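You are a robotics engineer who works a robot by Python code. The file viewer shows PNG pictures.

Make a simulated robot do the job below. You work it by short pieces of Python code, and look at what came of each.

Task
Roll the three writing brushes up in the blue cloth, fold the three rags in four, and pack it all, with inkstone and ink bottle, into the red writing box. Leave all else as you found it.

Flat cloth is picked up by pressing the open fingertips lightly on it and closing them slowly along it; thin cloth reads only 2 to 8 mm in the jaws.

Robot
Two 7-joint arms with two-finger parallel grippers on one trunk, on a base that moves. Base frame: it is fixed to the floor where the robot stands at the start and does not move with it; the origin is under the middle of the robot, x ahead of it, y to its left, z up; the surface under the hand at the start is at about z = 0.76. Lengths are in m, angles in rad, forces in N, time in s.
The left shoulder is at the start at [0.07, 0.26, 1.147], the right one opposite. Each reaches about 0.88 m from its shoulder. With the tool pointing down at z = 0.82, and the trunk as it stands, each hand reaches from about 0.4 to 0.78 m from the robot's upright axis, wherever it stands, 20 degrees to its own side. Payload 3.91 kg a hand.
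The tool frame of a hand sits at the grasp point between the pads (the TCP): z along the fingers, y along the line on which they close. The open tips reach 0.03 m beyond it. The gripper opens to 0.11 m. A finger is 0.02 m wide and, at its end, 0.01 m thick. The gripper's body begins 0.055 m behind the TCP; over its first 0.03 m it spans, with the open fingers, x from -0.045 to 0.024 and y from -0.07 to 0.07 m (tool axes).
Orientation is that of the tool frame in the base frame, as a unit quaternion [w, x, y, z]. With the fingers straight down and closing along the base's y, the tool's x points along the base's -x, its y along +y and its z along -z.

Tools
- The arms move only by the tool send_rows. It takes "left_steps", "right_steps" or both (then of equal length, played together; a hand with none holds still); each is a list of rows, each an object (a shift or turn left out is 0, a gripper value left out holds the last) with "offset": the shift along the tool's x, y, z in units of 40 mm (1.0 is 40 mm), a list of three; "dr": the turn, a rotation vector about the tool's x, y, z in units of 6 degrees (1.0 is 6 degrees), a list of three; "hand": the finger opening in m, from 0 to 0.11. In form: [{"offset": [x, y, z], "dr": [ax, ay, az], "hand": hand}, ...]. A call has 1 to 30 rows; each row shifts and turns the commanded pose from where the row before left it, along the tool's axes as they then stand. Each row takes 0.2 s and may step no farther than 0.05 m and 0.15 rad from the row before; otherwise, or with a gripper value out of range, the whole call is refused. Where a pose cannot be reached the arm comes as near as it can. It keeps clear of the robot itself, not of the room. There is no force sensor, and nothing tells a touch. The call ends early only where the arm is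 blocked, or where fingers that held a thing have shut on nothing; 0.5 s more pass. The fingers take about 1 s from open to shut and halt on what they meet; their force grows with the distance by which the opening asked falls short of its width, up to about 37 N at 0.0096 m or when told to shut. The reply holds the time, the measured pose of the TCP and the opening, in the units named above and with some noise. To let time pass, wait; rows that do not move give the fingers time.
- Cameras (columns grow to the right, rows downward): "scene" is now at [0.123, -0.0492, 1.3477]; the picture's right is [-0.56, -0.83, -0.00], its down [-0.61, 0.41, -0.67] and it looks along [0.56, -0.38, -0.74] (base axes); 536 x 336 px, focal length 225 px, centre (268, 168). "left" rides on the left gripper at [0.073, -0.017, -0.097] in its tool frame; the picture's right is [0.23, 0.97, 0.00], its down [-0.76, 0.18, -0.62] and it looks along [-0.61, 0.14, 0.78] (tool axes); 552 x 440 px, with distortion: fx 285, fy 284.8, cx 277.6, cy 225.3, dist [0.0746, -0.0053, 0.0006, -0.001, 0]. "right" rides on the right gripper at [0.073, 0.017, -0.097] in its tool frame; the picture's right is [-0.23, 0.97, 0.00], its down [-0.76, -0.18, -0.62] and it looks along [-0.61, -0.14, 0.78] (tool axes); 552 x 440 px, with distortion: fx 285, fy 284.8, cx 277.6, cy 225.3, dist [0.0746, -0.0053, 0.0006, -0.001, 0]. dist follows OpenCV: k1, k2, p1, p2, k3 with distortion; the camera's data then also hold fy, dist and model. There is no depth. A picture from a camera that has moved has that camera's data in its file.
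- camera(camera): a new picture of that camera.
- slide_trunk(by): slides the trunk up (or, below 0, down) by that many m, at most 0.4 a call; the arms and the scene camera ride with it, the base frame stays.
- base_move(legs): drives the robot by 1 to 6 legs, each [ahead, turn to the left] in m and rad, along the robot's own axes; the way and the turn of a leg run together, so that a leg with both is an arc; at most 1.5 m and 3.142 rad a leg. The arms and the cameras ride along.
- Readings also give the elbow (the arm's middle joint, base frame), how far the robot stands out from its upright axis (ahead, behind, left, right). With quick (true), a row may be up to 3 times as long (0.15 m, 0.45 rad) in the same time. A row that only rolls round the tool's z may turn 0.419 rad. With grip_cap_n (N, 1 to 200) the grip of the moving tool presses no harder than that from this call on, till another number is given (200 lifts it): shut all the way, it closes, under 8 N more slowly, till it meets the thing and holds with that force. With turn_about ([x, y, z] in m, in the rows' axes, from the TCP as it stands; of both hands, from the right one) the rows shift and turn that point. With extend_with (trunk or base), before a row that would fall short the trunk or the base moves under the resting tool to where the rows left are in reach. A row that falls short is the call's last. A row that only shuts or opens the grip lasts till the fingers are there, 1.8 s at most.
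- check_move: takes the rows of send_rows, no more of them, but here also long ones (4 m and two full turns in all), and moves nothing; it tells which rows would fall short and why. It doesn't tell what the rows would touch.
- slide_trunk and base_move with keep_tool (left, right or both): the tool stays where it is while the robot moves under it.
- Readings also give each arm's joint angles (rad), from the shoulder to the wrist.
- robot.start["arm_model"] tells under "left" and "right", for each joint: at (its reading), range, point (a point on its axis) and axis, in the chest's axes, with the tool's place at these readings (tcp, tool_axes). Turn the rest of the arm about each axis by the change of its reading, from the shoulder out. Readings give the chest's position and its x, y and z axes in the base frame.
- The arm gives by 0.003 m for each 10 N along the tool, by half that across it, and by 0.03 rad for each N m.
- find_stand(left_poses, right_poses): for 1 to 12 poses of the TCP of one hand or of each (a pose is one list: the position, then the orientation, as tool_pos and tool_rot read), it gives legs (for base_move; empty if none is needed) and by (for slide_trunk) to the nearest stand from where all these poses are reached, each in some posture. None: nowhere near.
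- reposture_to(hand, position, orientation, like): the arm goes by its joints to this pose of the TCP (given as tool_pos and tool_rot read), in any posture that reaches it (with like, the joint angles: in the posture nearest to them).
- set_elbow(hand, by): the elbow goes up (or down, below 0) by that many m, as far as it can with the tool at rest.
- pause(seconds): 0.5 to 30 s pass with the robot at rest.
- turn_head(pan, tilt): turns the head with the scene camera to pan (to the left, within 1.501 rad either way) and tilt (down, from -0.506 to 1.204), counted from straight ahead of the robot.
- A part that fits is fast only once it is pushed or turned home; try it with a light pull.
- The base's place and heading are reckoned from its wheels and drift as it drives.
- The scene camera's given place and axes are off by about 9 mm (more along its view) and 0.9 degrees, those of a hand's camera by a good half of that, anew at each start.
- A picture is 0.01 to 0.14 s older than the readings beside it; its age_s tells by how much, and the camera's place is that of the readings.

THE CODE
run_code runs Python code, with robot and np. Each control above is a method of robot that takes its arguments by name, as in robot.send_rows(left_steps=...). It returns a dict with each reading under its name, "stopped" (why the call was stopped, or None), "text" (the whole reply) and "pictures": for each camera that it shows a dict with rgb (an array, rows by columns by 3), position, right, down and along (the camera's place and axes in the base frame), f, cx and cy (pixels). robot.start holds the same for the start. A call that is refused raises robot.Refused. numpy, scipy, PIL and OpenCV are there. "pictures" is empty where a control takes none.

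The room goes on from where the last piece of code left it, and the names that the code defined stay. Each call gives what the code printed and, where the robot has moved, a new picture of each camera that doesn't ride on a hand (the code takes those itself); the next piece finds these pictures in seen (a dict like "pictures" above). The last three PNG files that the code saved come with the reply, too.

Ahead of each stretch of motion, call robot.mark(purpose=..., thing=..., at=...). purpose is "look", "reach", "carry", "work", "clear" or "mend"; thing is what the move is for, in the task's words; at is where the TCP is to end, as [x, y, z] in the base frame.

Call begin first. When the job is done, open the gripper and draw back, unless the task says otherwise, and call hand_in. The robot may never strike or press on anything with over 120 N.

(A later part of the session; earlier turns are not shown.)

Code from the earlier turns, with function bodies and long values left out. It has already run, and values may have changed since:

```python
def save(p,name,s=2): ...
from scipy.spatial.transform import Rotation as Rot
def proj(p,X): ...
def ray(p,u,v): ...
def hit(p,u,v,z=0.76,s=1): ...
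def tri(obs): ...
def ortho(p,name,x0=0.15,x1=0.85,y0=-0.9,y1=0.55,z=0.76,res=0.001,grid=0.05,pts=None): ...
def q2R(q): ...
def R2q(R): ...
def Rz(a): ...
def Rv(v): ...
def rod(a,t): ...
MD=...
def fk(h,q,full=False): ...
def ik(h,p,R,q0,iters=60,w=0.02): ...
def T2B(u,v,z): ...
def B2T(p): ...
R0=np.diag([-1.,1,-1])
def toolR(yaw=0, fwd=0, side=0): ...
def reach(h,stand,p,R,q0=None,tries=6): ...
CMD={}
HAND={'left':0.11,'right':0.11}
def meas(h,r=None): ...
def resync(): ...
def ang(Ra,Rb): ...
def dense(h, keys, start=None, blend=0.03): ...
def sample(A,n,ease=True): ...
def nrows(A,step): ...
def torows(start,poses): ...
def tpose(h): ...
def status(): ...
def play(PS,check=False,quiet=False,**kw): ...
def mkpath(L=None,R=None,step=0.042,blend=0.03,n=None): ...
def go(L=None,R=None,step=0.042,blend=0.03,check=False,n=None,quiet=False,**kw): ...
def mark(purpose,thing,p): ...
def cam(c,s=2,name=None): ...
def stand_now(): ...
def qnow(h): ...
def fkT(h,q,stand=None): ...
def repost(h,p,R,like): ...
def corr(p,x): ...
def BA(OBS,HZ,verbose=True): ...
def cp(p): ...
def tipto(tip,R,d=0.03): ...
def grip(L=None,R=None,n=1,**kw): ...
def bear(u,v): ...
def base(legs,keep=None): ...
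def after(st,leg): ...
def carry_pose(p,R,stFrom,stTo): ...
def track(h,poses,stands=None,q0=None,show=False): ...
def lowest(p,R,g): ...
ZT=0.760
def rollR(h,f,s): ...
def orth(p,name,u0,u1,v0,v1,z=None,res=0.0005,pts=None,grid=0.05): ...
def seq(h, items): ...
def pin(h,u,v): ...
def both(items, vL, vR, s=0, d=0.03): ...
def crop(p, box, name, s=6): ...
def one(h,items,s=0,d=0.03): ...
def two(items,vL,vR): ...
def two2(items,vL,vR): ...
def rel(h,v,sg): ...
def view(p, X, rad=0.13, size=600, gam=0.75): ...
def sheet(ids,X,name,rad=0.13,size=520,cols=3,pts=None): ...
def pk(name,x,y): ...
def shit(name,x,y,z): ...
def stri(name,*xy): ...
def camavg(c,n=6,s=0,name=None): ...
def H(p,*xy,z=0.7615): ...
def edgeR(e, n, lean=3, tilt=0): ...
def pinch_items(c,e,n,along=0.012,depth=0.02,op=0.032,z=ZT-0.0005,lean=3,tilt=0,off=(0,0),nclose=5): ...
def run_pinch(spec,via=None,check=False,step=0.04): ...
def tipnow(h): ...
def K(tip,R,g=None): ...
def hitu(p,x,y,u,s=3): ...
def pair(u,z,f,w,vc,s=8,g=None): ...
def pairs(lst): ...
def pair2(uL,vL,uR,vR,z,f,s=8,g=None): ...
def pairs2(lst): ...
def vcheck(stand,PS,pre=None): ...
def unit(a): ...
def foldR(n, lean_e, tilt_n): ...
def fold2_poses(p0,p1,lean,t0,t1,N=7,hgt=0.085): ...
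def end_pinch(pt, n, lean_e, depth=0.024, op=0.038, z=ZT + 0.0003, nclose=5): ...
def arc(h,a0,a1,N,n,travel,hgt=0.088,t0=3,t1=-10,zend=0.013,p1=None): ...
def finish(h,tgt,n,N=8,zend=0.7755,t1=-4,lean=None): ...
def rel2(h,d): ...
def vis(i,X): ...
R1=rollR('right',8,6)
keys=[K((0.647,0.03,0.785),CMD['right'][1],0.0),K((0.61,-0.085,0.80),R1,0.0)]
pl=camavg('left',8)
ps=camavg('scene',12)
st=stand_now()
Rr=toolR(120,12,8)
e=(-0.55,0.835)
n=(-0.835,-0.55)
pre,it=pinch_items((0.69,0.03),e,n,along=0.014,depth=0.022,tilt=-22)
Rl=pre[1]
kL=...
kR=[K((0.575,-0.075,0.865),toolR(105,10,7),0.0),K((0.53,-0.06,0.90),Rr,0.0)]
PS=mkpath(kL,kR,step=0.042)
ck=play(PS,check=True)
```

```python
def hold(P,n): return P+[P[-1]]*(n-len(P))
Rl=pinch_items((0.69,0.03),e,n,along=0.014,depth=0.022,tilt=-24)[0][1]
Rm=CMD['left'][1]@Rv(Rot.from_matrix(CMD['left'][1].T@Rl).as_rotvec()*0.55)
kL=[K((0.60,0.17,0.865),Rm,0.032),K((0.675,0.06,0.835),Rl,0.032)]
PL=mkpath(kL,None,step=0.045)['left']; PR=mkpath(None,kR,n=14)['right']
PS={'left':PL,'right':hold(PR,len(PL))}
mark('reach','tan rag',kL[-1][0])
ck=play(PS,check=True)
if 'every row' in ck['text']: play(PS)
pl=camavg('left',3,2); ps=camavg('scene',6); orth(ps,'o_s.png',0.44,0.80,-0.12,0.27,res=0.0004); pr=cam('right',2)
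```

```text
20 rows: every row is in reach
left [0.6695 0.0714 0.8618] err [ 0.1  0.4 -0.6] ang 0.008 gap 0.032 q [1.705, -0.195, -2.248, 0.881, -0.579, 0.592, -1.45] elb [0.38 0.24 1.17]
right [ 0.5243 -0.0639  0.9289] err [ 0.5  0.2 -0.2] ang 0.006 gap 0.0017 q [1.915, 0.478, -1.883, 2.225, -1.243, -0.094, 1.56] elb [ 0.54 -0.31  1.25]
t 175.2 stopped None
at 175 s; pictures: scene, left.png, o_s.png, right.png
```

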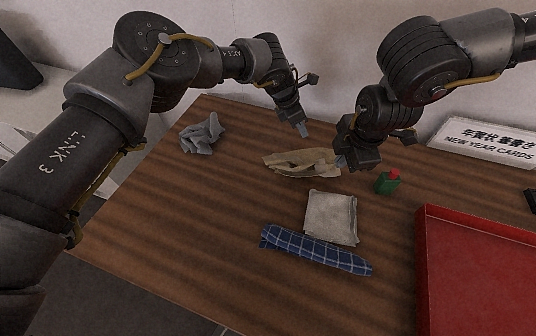

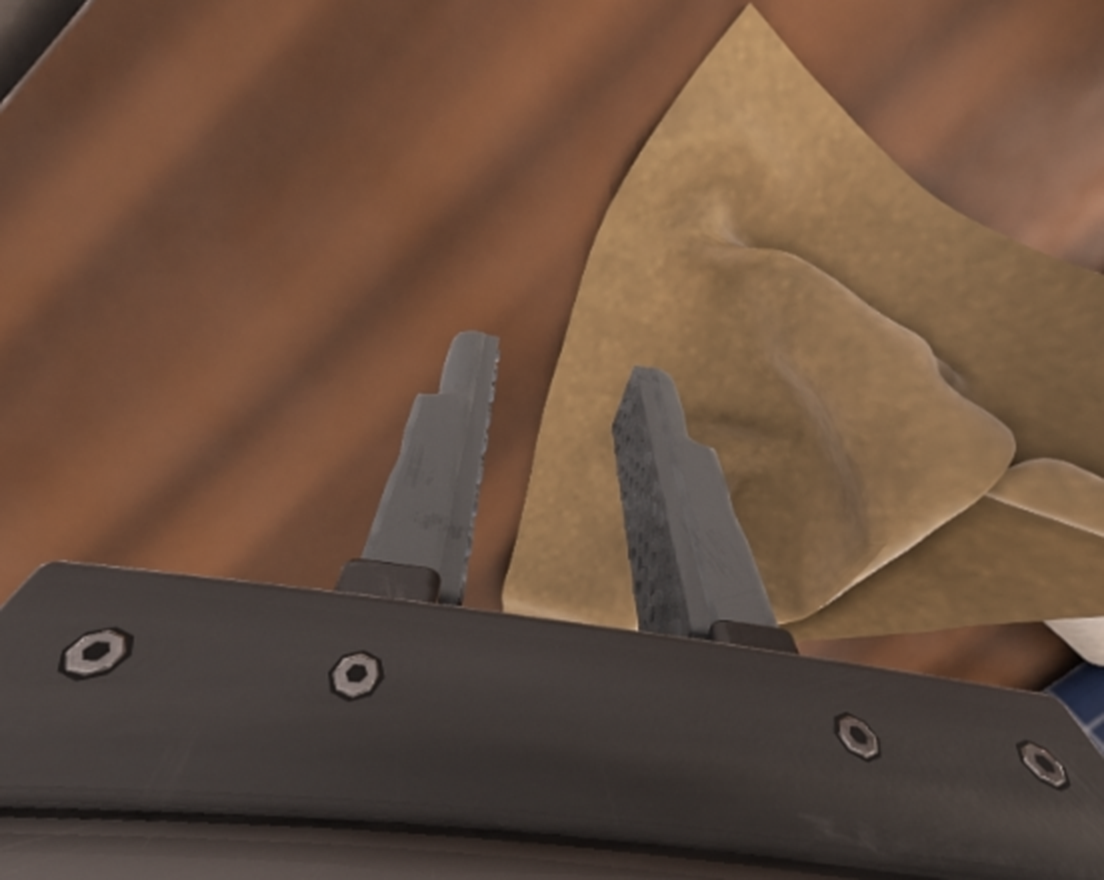

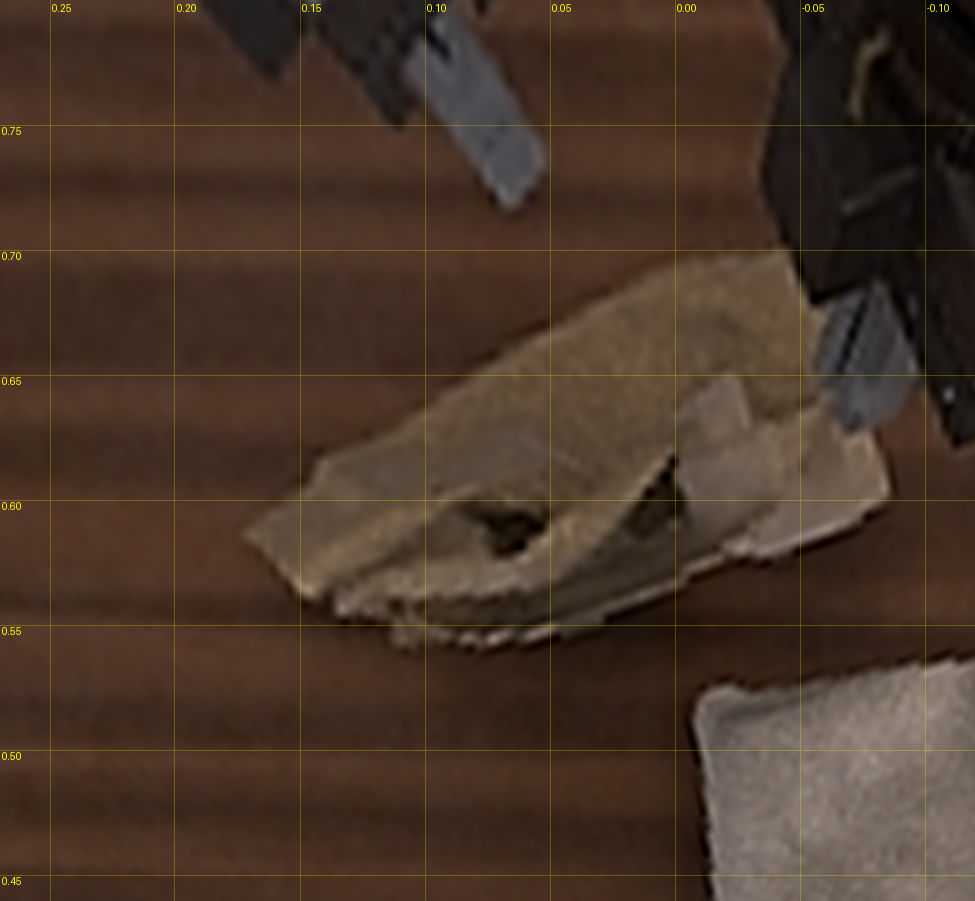

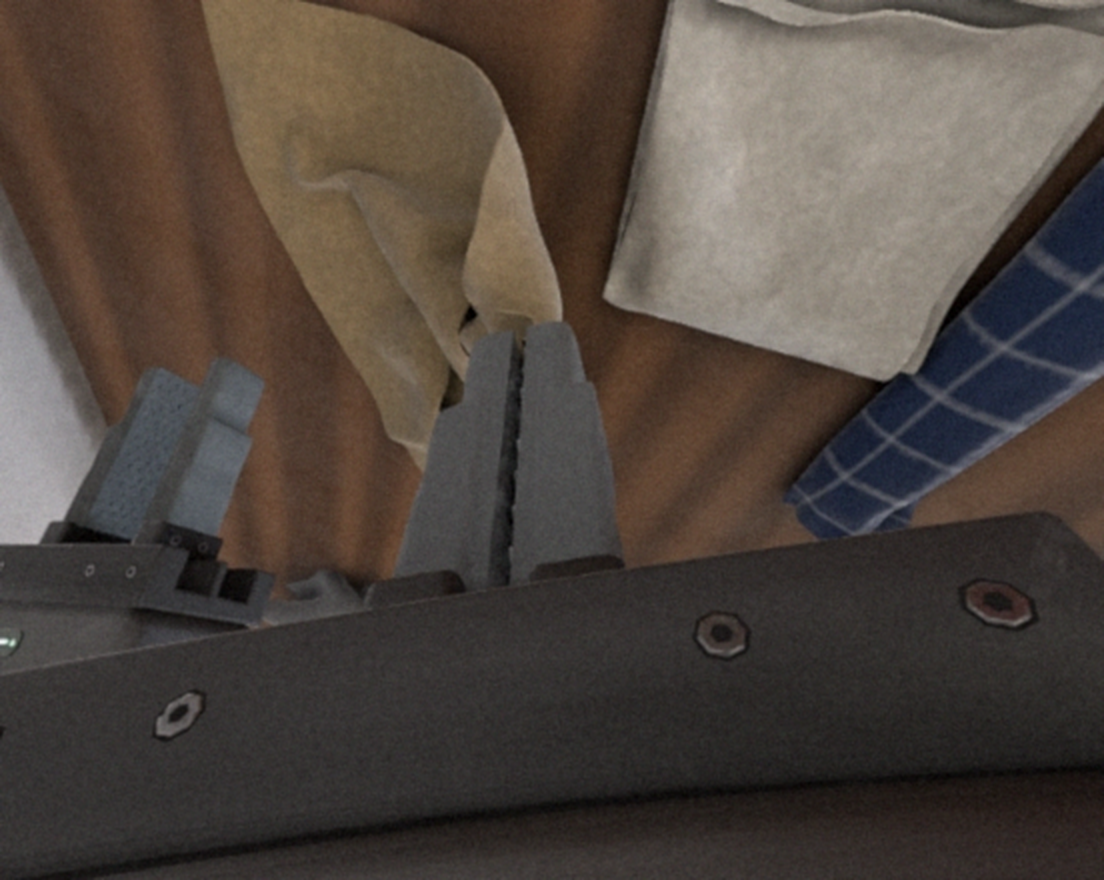

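```python
print(H(pl,(750,3),(700,65),(650,132),(605,215),(800,62),(860,128),(920,185)))
orth(pl,'o_l.png',0.50,0.78,-0.14,0.2,res=0.0004)
orth(pr,'o_r.png',0.50,0.78,-0.14,0.2,res=0.0004)
ps=camavg('scene',10); crop(ps,(250,115,370,195),'c_s.png',9)
```

```text
[[0.7037, -0.0687], [0.7022, -0.0462], [0.6994, -0.0214], [0.6914, 0.007], [0.6792, -0.0719], [0.6484, -0.0766], [0.6172, -0.0829]]
at 175 s; pictures: o_l.png, o_r.png, c_s.png
```

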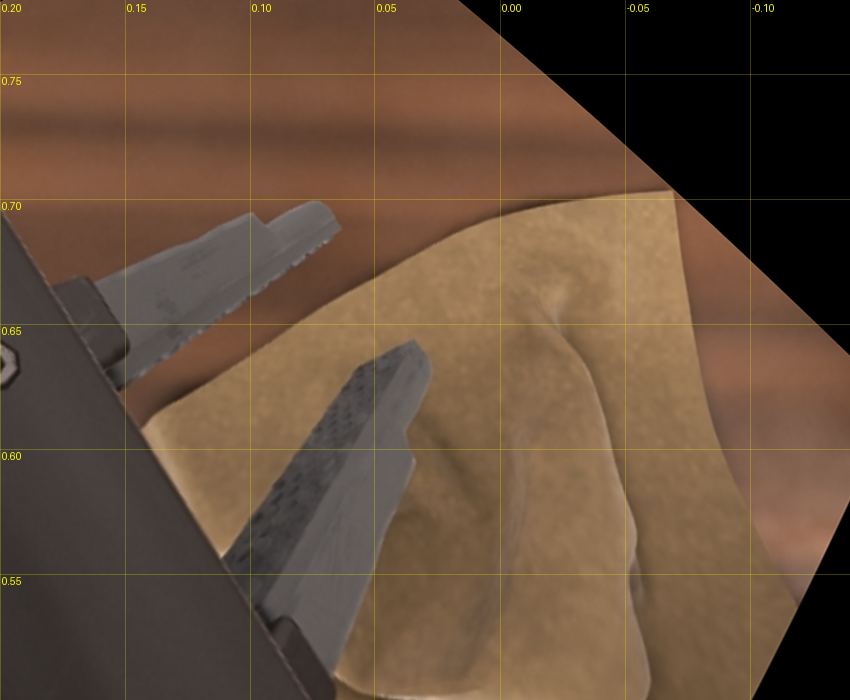

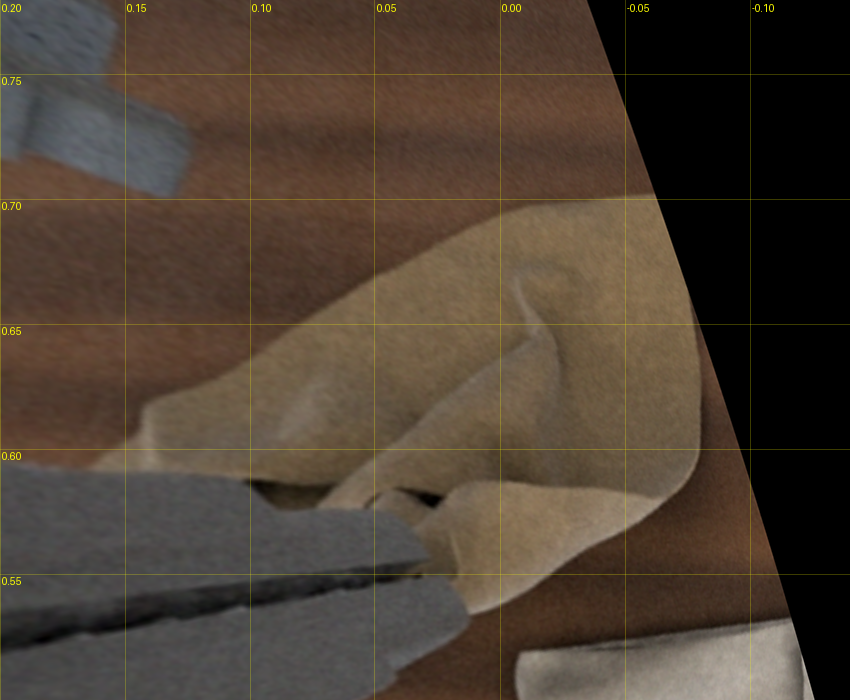

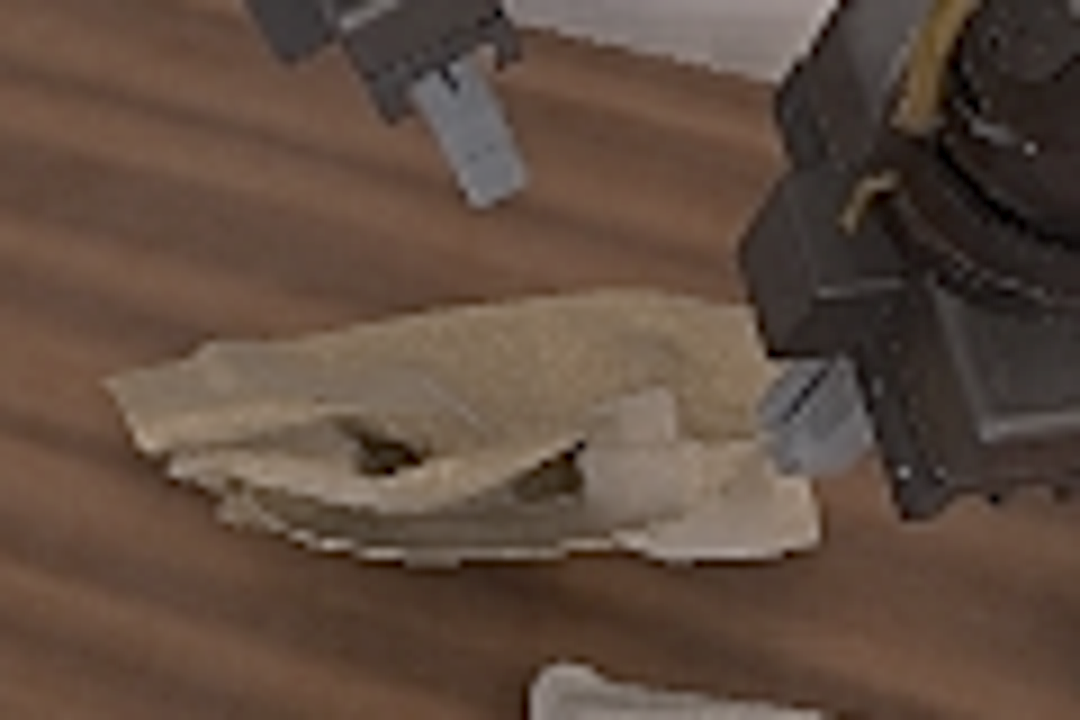

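```python
spR=pinch_items((0.7037,-0.0687),(-0.07,0.997),(-0.997,-0.07),along=0.014,depth=0.021)
spL=pinch_items((0.587,0.171),(-0.69,0.72),(-0.72,-0.69),along=-0.014,depth=0.021)
Ra=toolR(105,5,3)
PR=mkpath(None,[K((0.565,-0.058,0.835),toolR(110,8,5),0.0),K((0.575,-0.055,0.80),Ra,0.0)],step=0.035)['right']
sv=dict(CMD); sh=dict(HAND)
CMD['right']=PR[-1][:2]; HAND['right']=0.0
PR+=seq('right',[(tipto((0.575,-0.055,0.802),Ra),Ra,0.03,2),(tipto((0.575,-0.055,0.815),Ra),Ra,0.032,1)])
CMD['right']=PR[-1][:2]; HAND['right']=0.032
PR+=mkpath(None,[K((0.60,-0.055,0.84),Ra,0.032),K((0.67,-0.055,0.83),spR[0][1],0.032),(spR[0][0]+[0,0,0.005],spR[0][1],0.032)],step=0.04)['right']
CMD.update(sv); HAND.update(sh)
PL=mkpath([K((0.61,0.14,0.84),spL[0][1],0.032),(spL[0][0]+[0,0,0.012],spL[0][1],0.032)],None,n=9)['left']
PS={'left':hold(PL,len(PR)),'right':PR}
mark('reach','tan rag',spR[0][0])
ck=play(PS,check=True)
if 'every row' in ck['text']: play(PS)
pl=camavg('left',3,2); pr=camavg('right',3,2); ps=camavg('scene',6); orth(ps,'o_s.png',0.48,0.76,-0.12,0.24,res=0.0004)
```

```text
13 rows: every row is in reach
left [0.5943 0.1581 0.8359] err [ 0.1 -0.4 -0.6] ang 0.001 gap 0.032 q [1.709, -0.162, -2.201, 0.97, -1.077, 0.52, -1.51] elb [0.38 0.25 1.18]
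right [ 0.6993 -0.0557  0.8299] err [ 0.  -0.8  0.4] ang 0.002 gap 0.0317 q [1.663, 0.255, -2.063, 1.063, -1.22, 0.347, 1.107] elb [ 0.56 -0.22  1.17]
t 178.4 stopped None
at 178 s; pictures: scene, left.png, right.png, o_s.png
```

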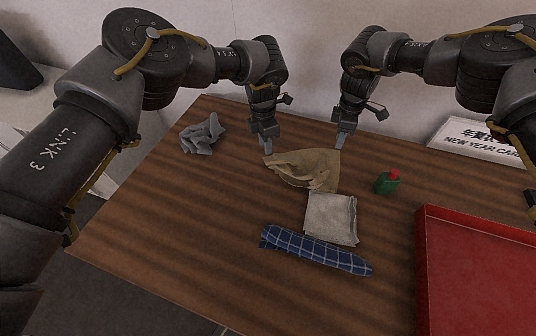

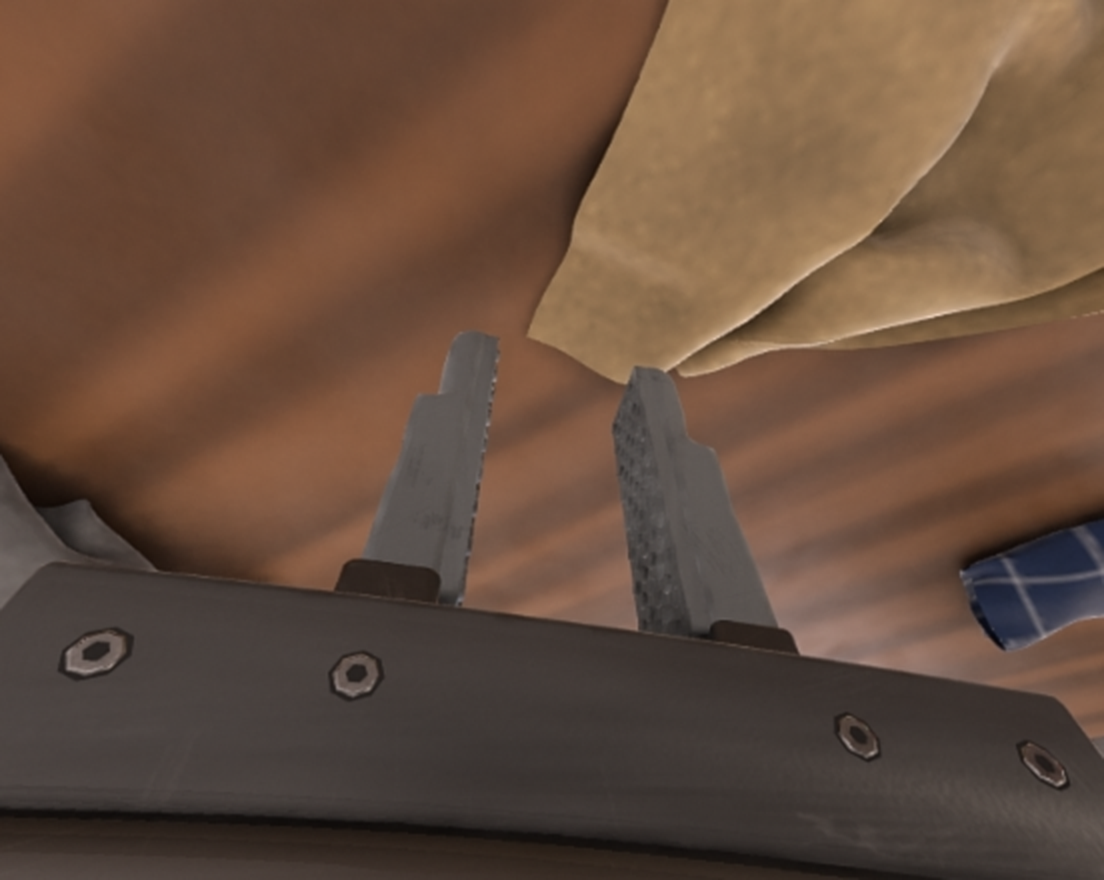

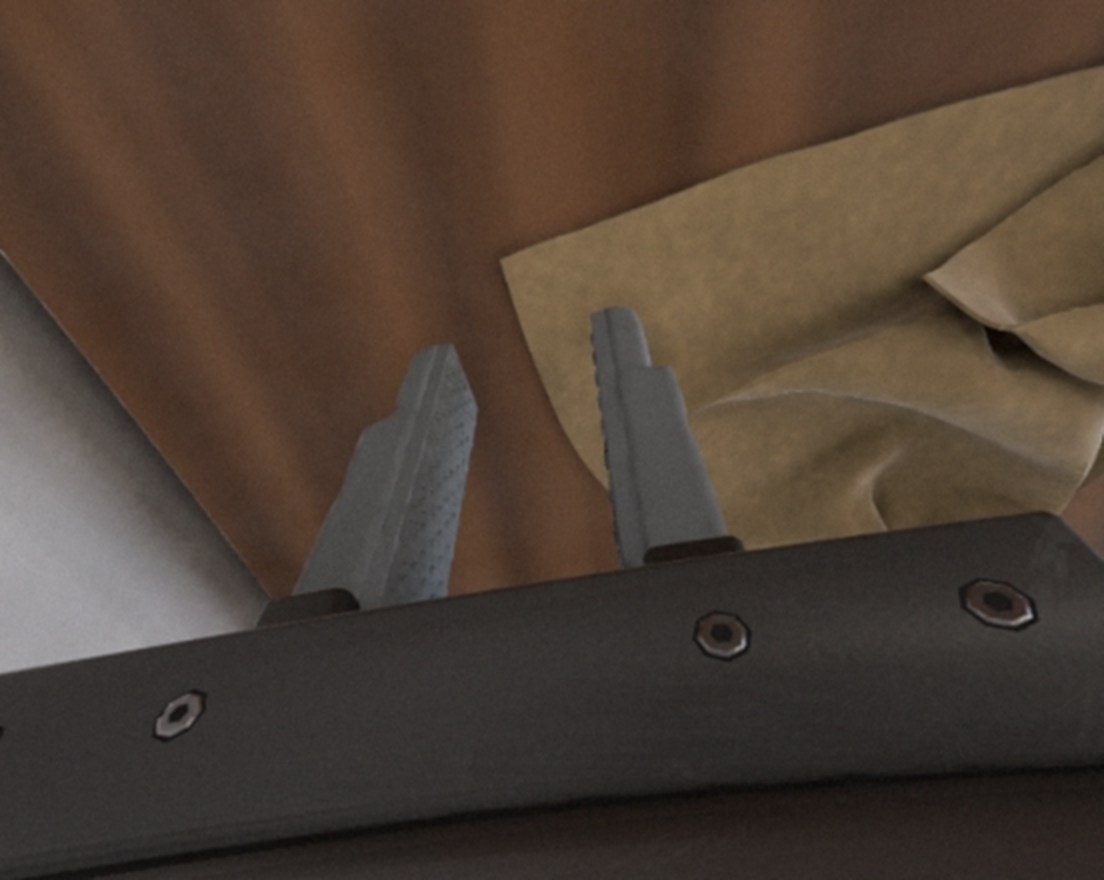

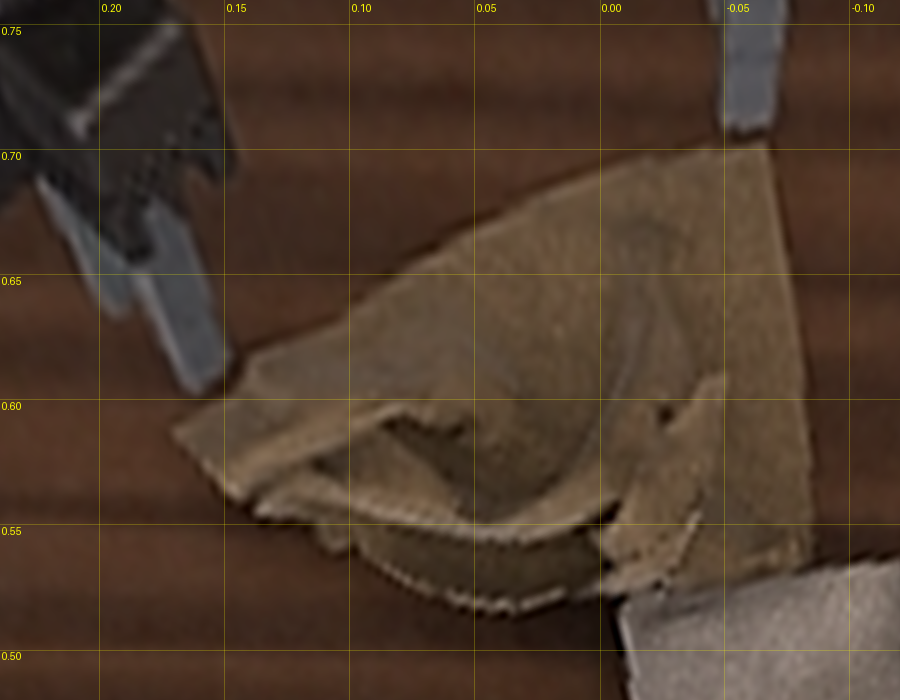

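```python
print('R',H(pr,(500,260),(520,330),(545,390),(600,222)))
print('L',H(pl,(527,335),(550,288),(571,243),(580,205),(575,358),(622,383)))
orth(pl,'o_l.png',0.52,0.68,0.05,0.21,res=0.0002,grid=0.02)
crop(pl,(250,90,370,200),'c_l.png',8)
```

```text
R [[0.7036, -0.0699], [0.7022, -0.0483], [0.6983, -0.0258], [0.6749, -0.0753]]
L [[0.5911, 0.1671], [0.6, 0.1525], [0.6077, 0.1402], [0.615, 0.1327], [0.5753, 0.1589], [0.5578, 0.1508]]
at 178 s; pictures: o_l.png, c_l.png
```

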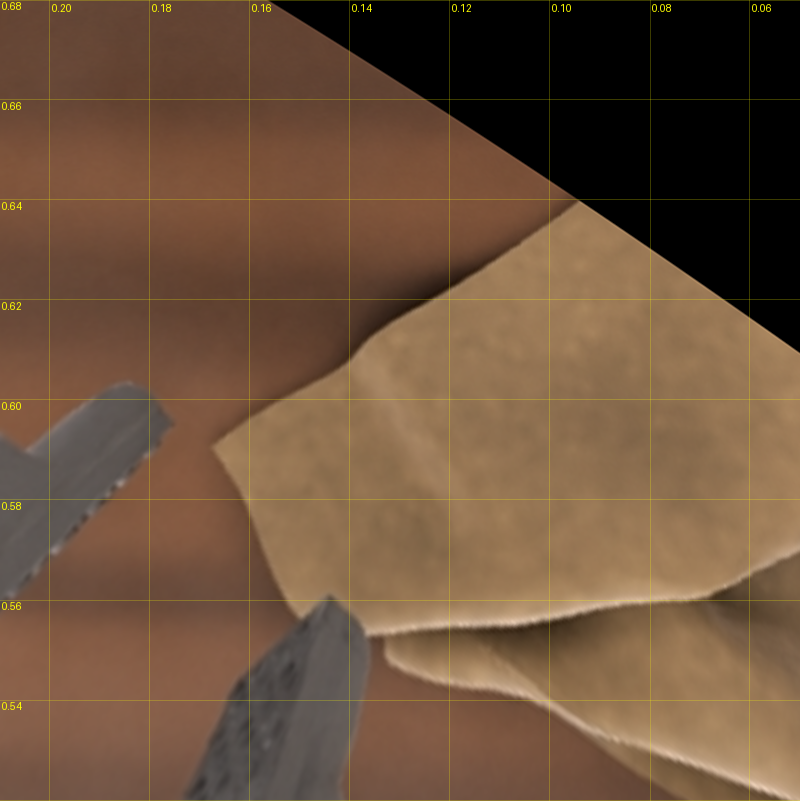

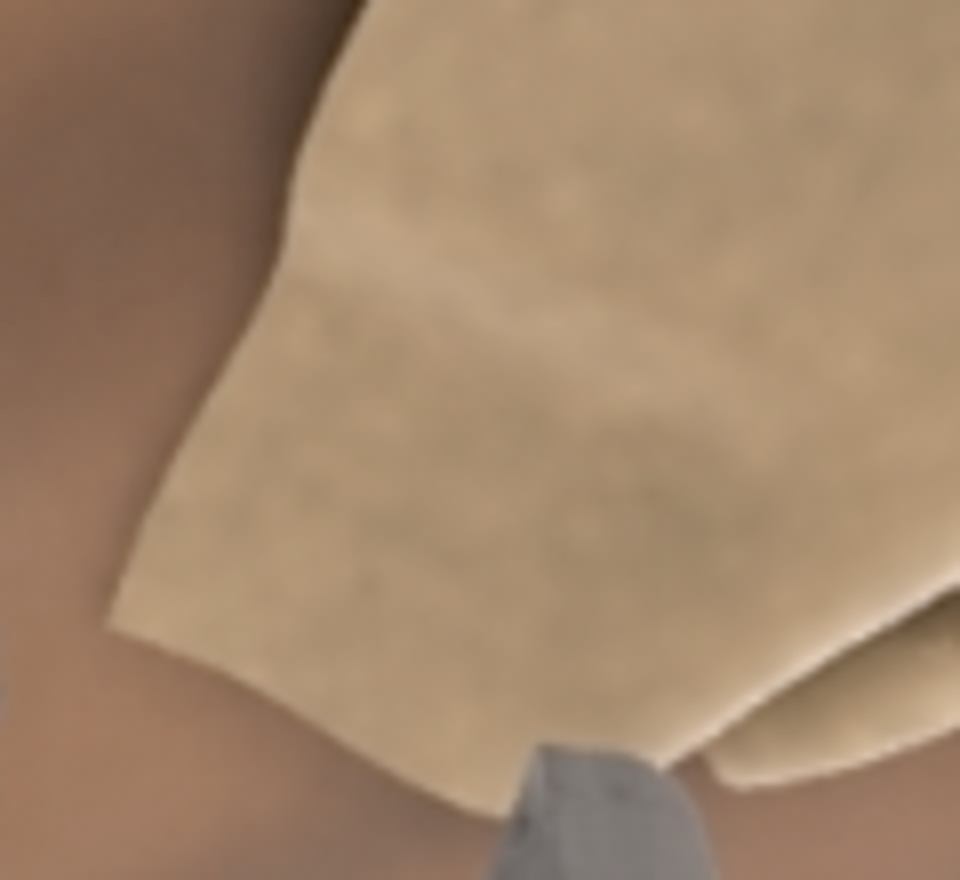

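```python
spR=pinch_items((0.7036,-0.0699),(-0.07,0.997),(-0.997,-0.07),along=0.0135,depth=0.021)
spL=pinch_items((0.591,0.167),(-0.52,0.854),(-0.854,-0.52),along=-0.0135,depth=0.021)
def pre2(sp_):
    it=list(sp_[1]); it[0]=it[0][:3]+(2,); return it
PS={'left':seq('left',pre2(spL)),'right':seq('right',pre2(spR))}
mark('reach','tan rag',spR[1][3][0])
ck=play(PS,check=True)
if 'every row' in ck['text']: play(PS)
pl=cam('left',2); pr=cam('right',2)
```

```text
10 rows: every row is in reach
left [0.5833 0.1469 0.7917] err [0.2 0.5 2.2] ang 0.006 gap 0.0017 q [1.613, -0.178, -2.168, 0.941, -1.096, 0.426, -1.737] elb [0.39 0.24 1.14]
right [ 0.6853 -0.0568  0.7916] err [0.  0.8 2.1] ang 0.002 gap 0.0017 q [1.611, 0.267, -2.084, 1.114, -1.15, 0.298, 1.159] elb [ 0.56 -0.23  1.14]
t 181.1 stopped None
at 181 s; pictures: scene, left.png, right.png
```

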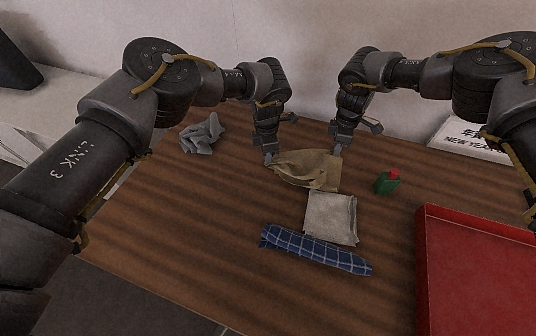

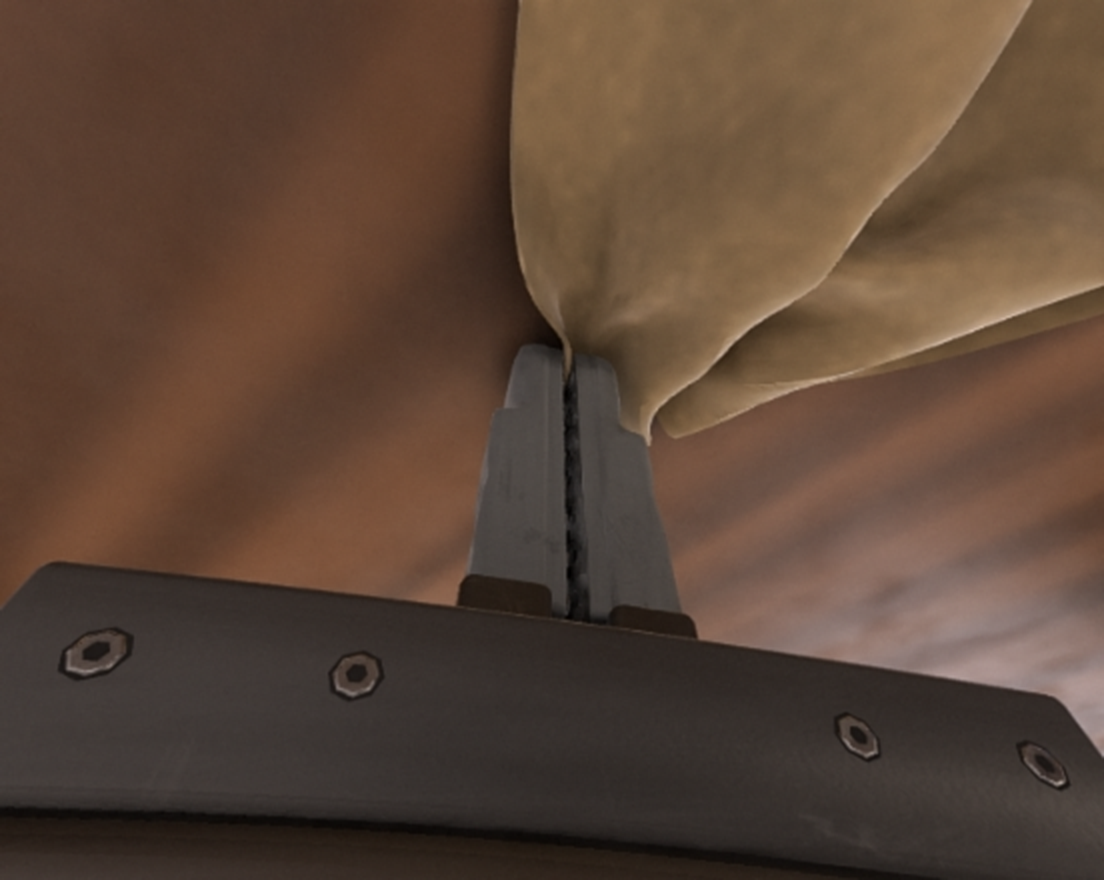

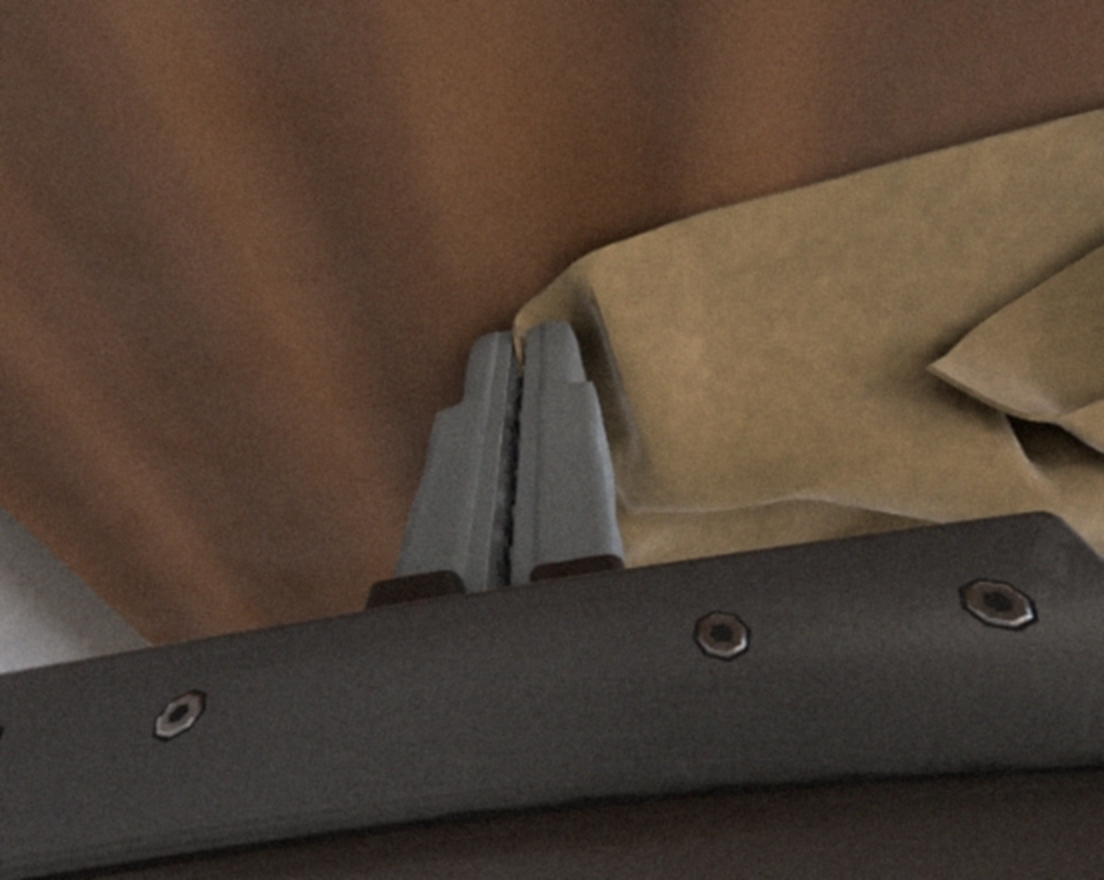

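```python
WK={'o':np.array([0.029,-0.063]),'th':27.0,'yaw':{'left':90,'right':90}}
def W(d,l,z):
    a=np.radians(WK['th']); return np.array([WK['o'][0]+d*np.cos(a)-l*np.sin(a),WK['o'][1]+d*np.sin(a)+l*np.cos(a),z])
def Wi(p):
    a=np.radians(WK['th']); q=np.array(p[:2])-WK['o']; return np.array([q[0]*np.cos(a)+q[1]*np.sin(a),-q[0]*np.sin(a)+q[1]*np.cos(a)])
def RW(h,f,s):
    sg=1 if h=='right' else -1
    return Rz(np.radians(WK['th']))@Rv([0,-np.radians(f),0])@Rv([np.radians(s*sg),0,0])@Rz(np.radians(WK['yaw'][h]))@R0
def WP(lst):
    # (d, lc, z, width, f, s)
    L=[K(W(d,lc+w/2,z),RW('left',f,s),0.0) for d,lc,z,w,f,s in lst]; R=[K(W(d,lc-w/2,z),RW('right',f,s),0.0) for d,lc,z,w,f,s in lst]
    return L,R
def worth(p,name,d0,d1,l0,l1,z=None,res=0.0005,grid=0.05,pts=None):
    c=dict(cp(p)); Rr=Rz(np.radians(-WK['th']))
    c['position']=Rr@(np.array(c['position'])-[WK['o'][0],WK['o'][1],0])
    for k in('right','down','along'): c[k]=Rr@np.array(c[k])
    return ortho(c,name,d0,d1,l0,l1,z if z is not None else ZT+0.001,res,grid,pts)
print(Wi(tipnow('left')),Wi(tipnow('right')))
lift=[(0.585,-0.185,0.82,0.228,5,3),(0.55,-0.17,0.95,0.234,20,8),(0.51,-0.12,1.06,0.238,30,8),(0.46,0.0,1.075,0.24,30,8)]
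lay=[(0.445,0,1.005,0.24,30,8),(0.49,0,0.985,0.24,30,8),(0.54,0,0.945,0.24,30,8),(0.615,0,0.875,0.24,30,8),(0.55,0,0.86,0.24,33,8),(0.47,0,0.777,0.244,35,8)]
L,R=WP(lift+lay); PS=mkpath(L,R,step=0.04)
for h in PS: print(h,[ (round(float(x[1]),3),round(float(x[3]),2),int(x[4])) for x in track(h,PS[h])])
ck=play(PS,check=True)
```

```text
[ 0.58723885 -0.0651094 ] [ 0.58572014 -0.29256268]
left [(0.0, 0.27, 2), (0.0, 0.33, 5), (0.0, 0.32, 5), (0.0, 0.31, 5), (0.0, 0.31, 5), (0.0, 0.31, 5), (0.0, 0.31, 5), (0.0, 0.3, 5), (0.0, 0.3, 5), (0.0, 0.29, 5), (0.0, 0.22, 4), (0.0, 0.12, 4), (0.0, 0.03, 4), (0.009, 0.03, 3), (0.017, 0.03, 3), (0.007, 0.03, 3), (0.0, 0.09, 4), (0.0, 0.18, 4), (0.0, 0.28, 4), (0.0, 0.38, 5), (0.0, 0.39, 5), (0.0, 0.36, 5), (0.0, 0.3, 5), (0.0, 0.23, 4), (0.0, 0.18, 4), (0.0, 0.14, 4), (0.0, 0.13, 4)]
right [(0.0, 0.3, 5), (0.0, 0.31, 5), (0.0, 0.31, 5), (0.0, 0.31, 5), (0.0, 0.31, 5), (0.0, 0.31, 5), (0.0, 0.31, 5), (0.0, 0.31, 5), (0.0, 0.3, 5), (0.0, 0.29, 5), (0.0, 0.29, 5), (0.0, 0.3, 5), (0.0, 0.28, 4), (0.0, 0.26, 4), (0.0, 0.2, 4), (0.0, 0.18, 4), (0.0, 0.27, 4), (0.0, 0.37, 5), (0.0, 0.39, 5), (0.0, 0.41, 5), (0.0, 0.44, 5), (0.0, 0.44, 5), (0.0, 0.39, 5), (0.0, 0.36, 5), (0.0, 0.34, 5), (0.0, 0.31, 5), (0.0, 0.29, 5)]
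27 rows: left hand would fall short: row 14, 15 (row 14: joint 3, 4 at its end (1 is at the shoulder); short by 0.007 m and 0.0 rad; another posture of the arm reaches the last pose; with extend_with the robot looks for a place from which the rows are in reach)
at 181 s; pictures: scene
```

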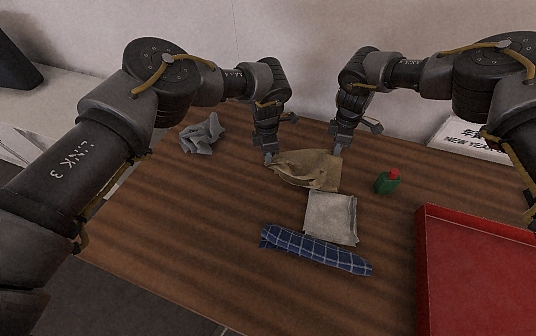

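```python
lift=[(0.585,-0.185,0.82,0.228,5,3),(0.55,-0.17,0.95,0.234,15,8),(0.51,-0.12,1.06,0.238,20,8),(0.465,0.0,1.07,0.24,20,10)]
lay=[(0.45,0,1.005,0.24,20,10),(0.495,0,0.985,0.24,24,8),(0.545,0,0.945,0.24,28,8),(0.62,0,0.875,0.24,30,8),(0.55,0,0.86,0.24,33,8),(0.475,0,0.777,0.244,35,8)]
L,R=WP(lift+lay); PS=mkpath(L,R,step=0.04)
for h in PS: print(h,[ (round(float(x[1]),3),round(float(x[3]),2),int(x[4])) for x in track(h,PS[h])])
ck=play(PS,check=True)
if 'every row' in ck['text']:
    L,R=WP(lift); mark('carry','tan rag',R[-1][0]); go(L,R,step=0.032,blend=0.05)
    ps=camavg('scene',4,2); pl=cam('left',2); pr=cam('right',2)
```

```text
left [(0.0, 0.27, 2), (0.0, 0.33, 5), (0.0, 0.32, 5), (0.0, 0.31, 5), (0.0, 0.31, 5), (0.0, 0.32, 5), (0.0, 0.32, 5), (0.0, 0.31, 5), (0.0, 0.31, 5), (0.0, 0.31, 5), (0.0, 0.31, 5), (0.0, 0.23, 4), (0.0, 0.15, 4), (0.0, 0.07, 4), (0.0, 0.07, 4), (0.0, 0.13, 4), (0.0, 0.21, 4), (0.0, 0.3, 4), (0.0, 0.34, 5), (0.0, 0.37, 5), (0.0, 0.36, 5), (0.0, 0.3, 5), (0.0, 0.24, 4), (0.0, 0.19, 4), (0.0, 0.16, 4), (0.0, 0.15, 4)]
right [(0.0, 0.3, 5), (0.0, 0.31, 5), (0.0, 0.31, 5), (0.0, 0.31, 5), (0.0, 0.3, 5), (0.0, 0.3, 5), (0.0, 0.29, 5), (0.0, 0.29, 5), (0.0, 0.28, 5), (0.0, 0.28, 5), (0.0, 0.29, 5), (0.0, 0.31, 5), (0.0, 0.33, 5), (0.0, 0.35, 5), (0.0, 0.32, 4), (0.0, 0.35, 4), (0.0, 0.37, 5), (0.0, 0.39, 5), (0.0, 0.41, 5), (0.0, 0.44, 5), (0.0, 0.44, 5), (0.0, 0.4, 5), (0.0, 0.36, 5), (0.0, 0.34, 5), (0.0, 0.32, 5), (0.0, 0.31, 5)]
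26 rows: every row is in reach
left [0.378  0.2549 1.0972] err [ 0.6 -0.2 -0.6] ang 0.007 gap 0.0017 q [2.361, 0.604, -1.782, 2.356, -1.22, 0.244, -1.237] elb [0.17 0.46 1.37]
right [0.491  0.0313 1.0978] err [-0.1 -0.6  0. ] ang 0.004 gap 0.0017 q [2.229, 0.347, -1.689, 2.096, -1.189, 0.225, 1.679] elb [ 0.49 -0.28  1.36]
t 185.4 stopped None
at 186 s; pictures: scene, scene.png, left.png, right.png
```

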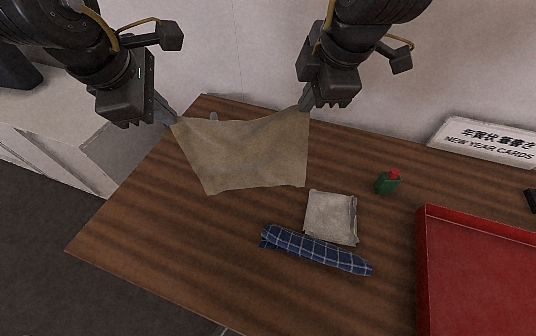

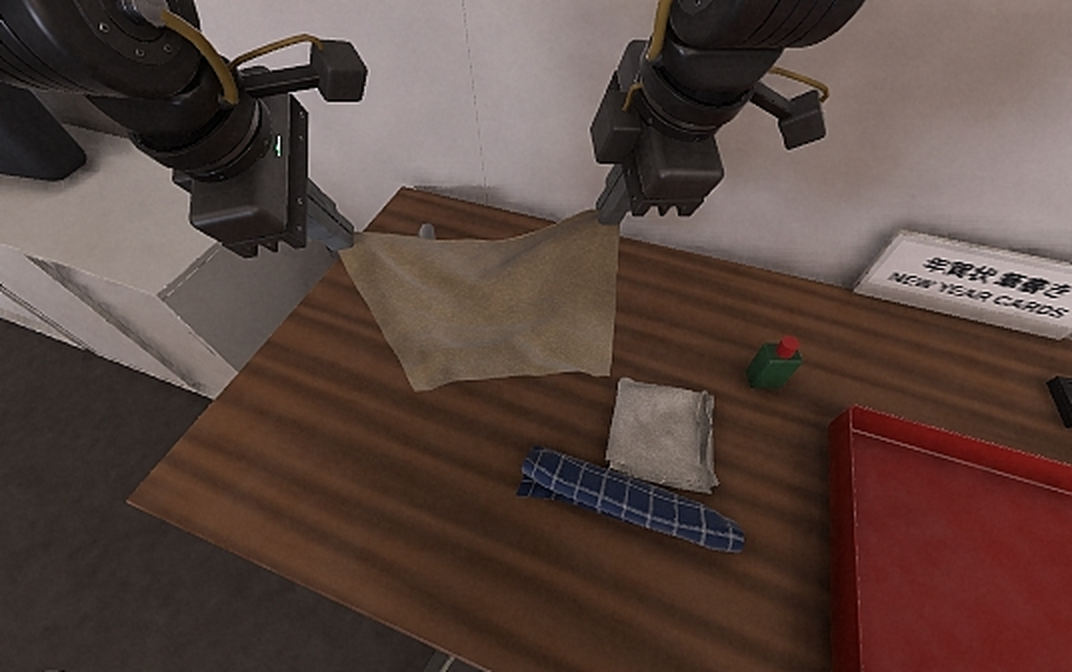

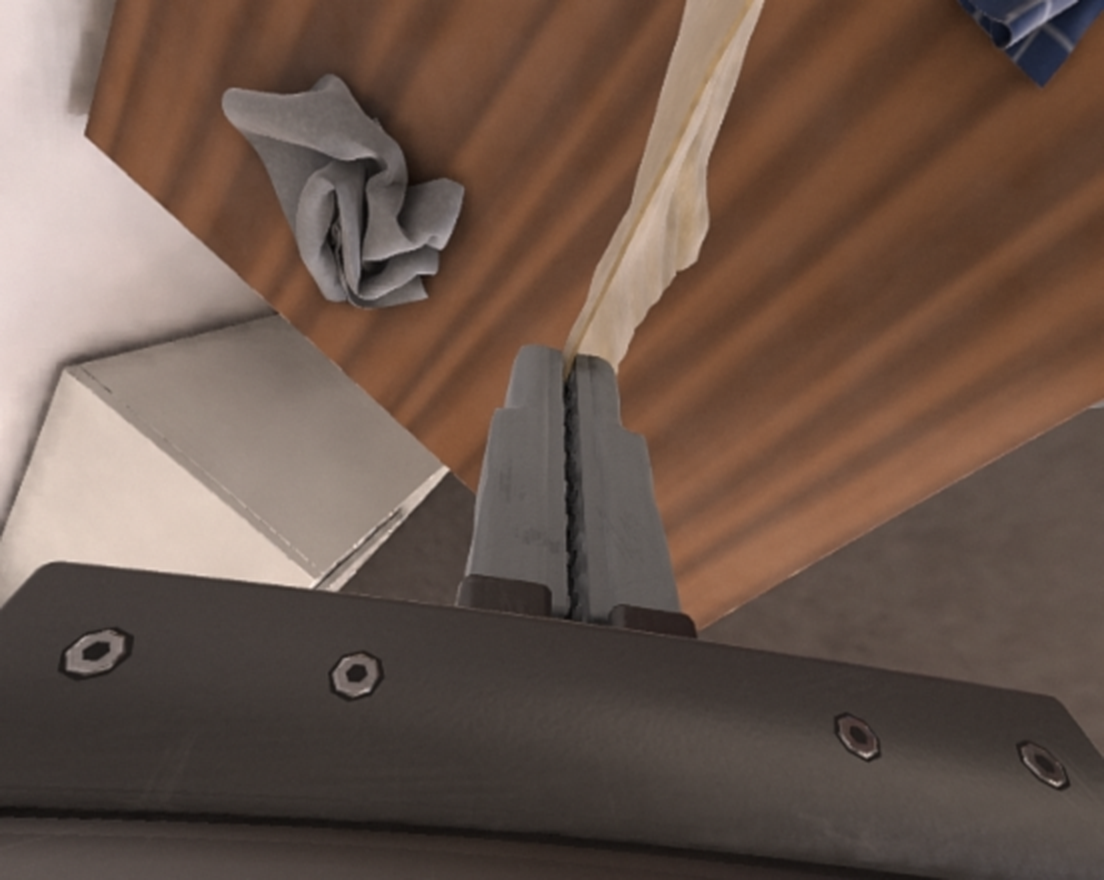

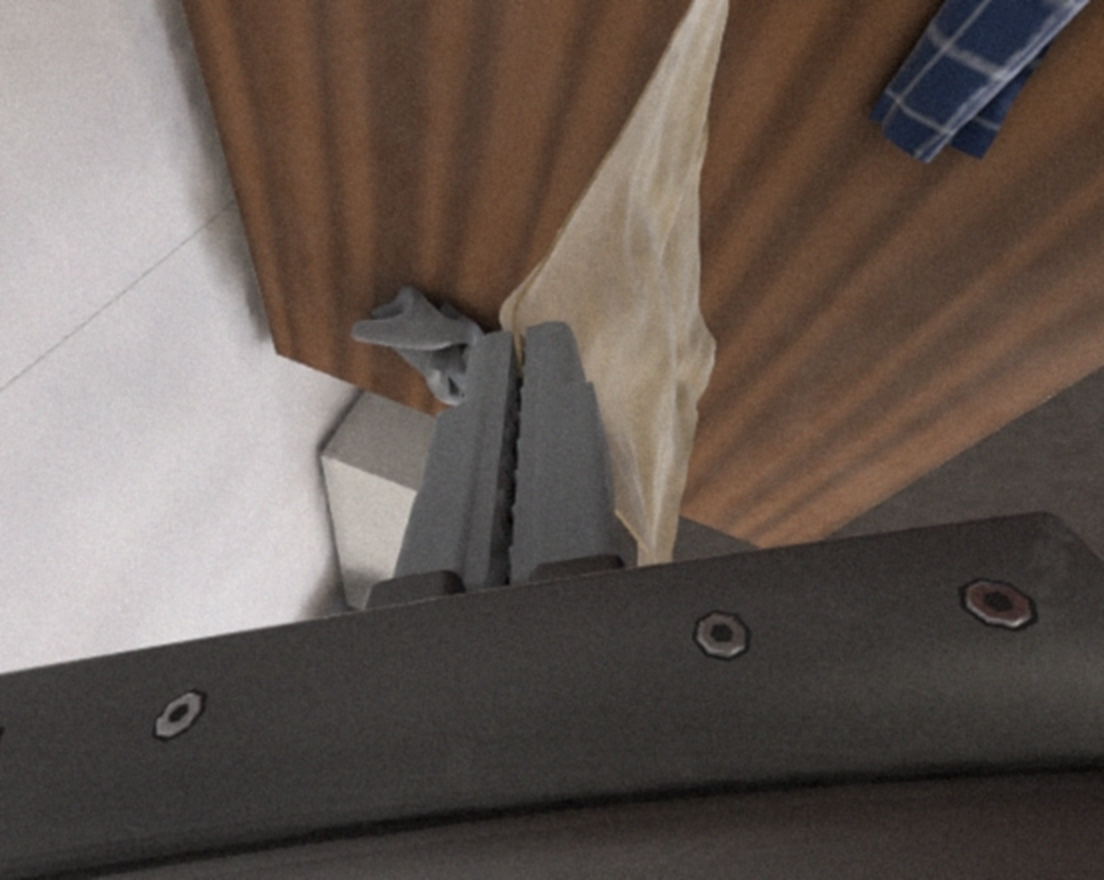

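```python
def hitd(p,x,y,d,s=2):
    c=cp(p); r=ray(c,(x+.5)/s-.5,(y+.5)/s-.5); a=np.radians(WK['th']); nn=np.array([np.cos(a),np.sin(a),0])
    X=c['position']+r*((W(d,0,0)-c['position'])@nn)/(r@nn); return np.round(np.r_[Wi(X),X[2]],4)
for xy in [(416,391),(610,376),(510,377),(490,240),(341,250),(618,222),(352,234),(597,210)]: print(xy,hitd(ps,*xy,0.465))
g1=camavg('left',10); crop(g1,(100,25,245,165),'g1.png',7); g2=camavg('right',10); print(g1['id'],g2['id'])
```

```text
(416, 391) [0.465  0.1209 0.7856]
(610, 376) [ 0.465  -0.1594  0.7666]
(510, 377) [ 0.465  -0.0125  0.7953]
(490, 240) [ 0.465  -0.0087  1.0496]
(341, 250) [0.465  0.1285 1.054 ]
(618, 222) [ 0.465  -0.1315  1.0573]
(352, 234) [0.465  0.1127 1.0713]
(597, 210) [ 0.465  -0.1096  1.0737]
137 138
at 186 s; pictures: g1.png
```

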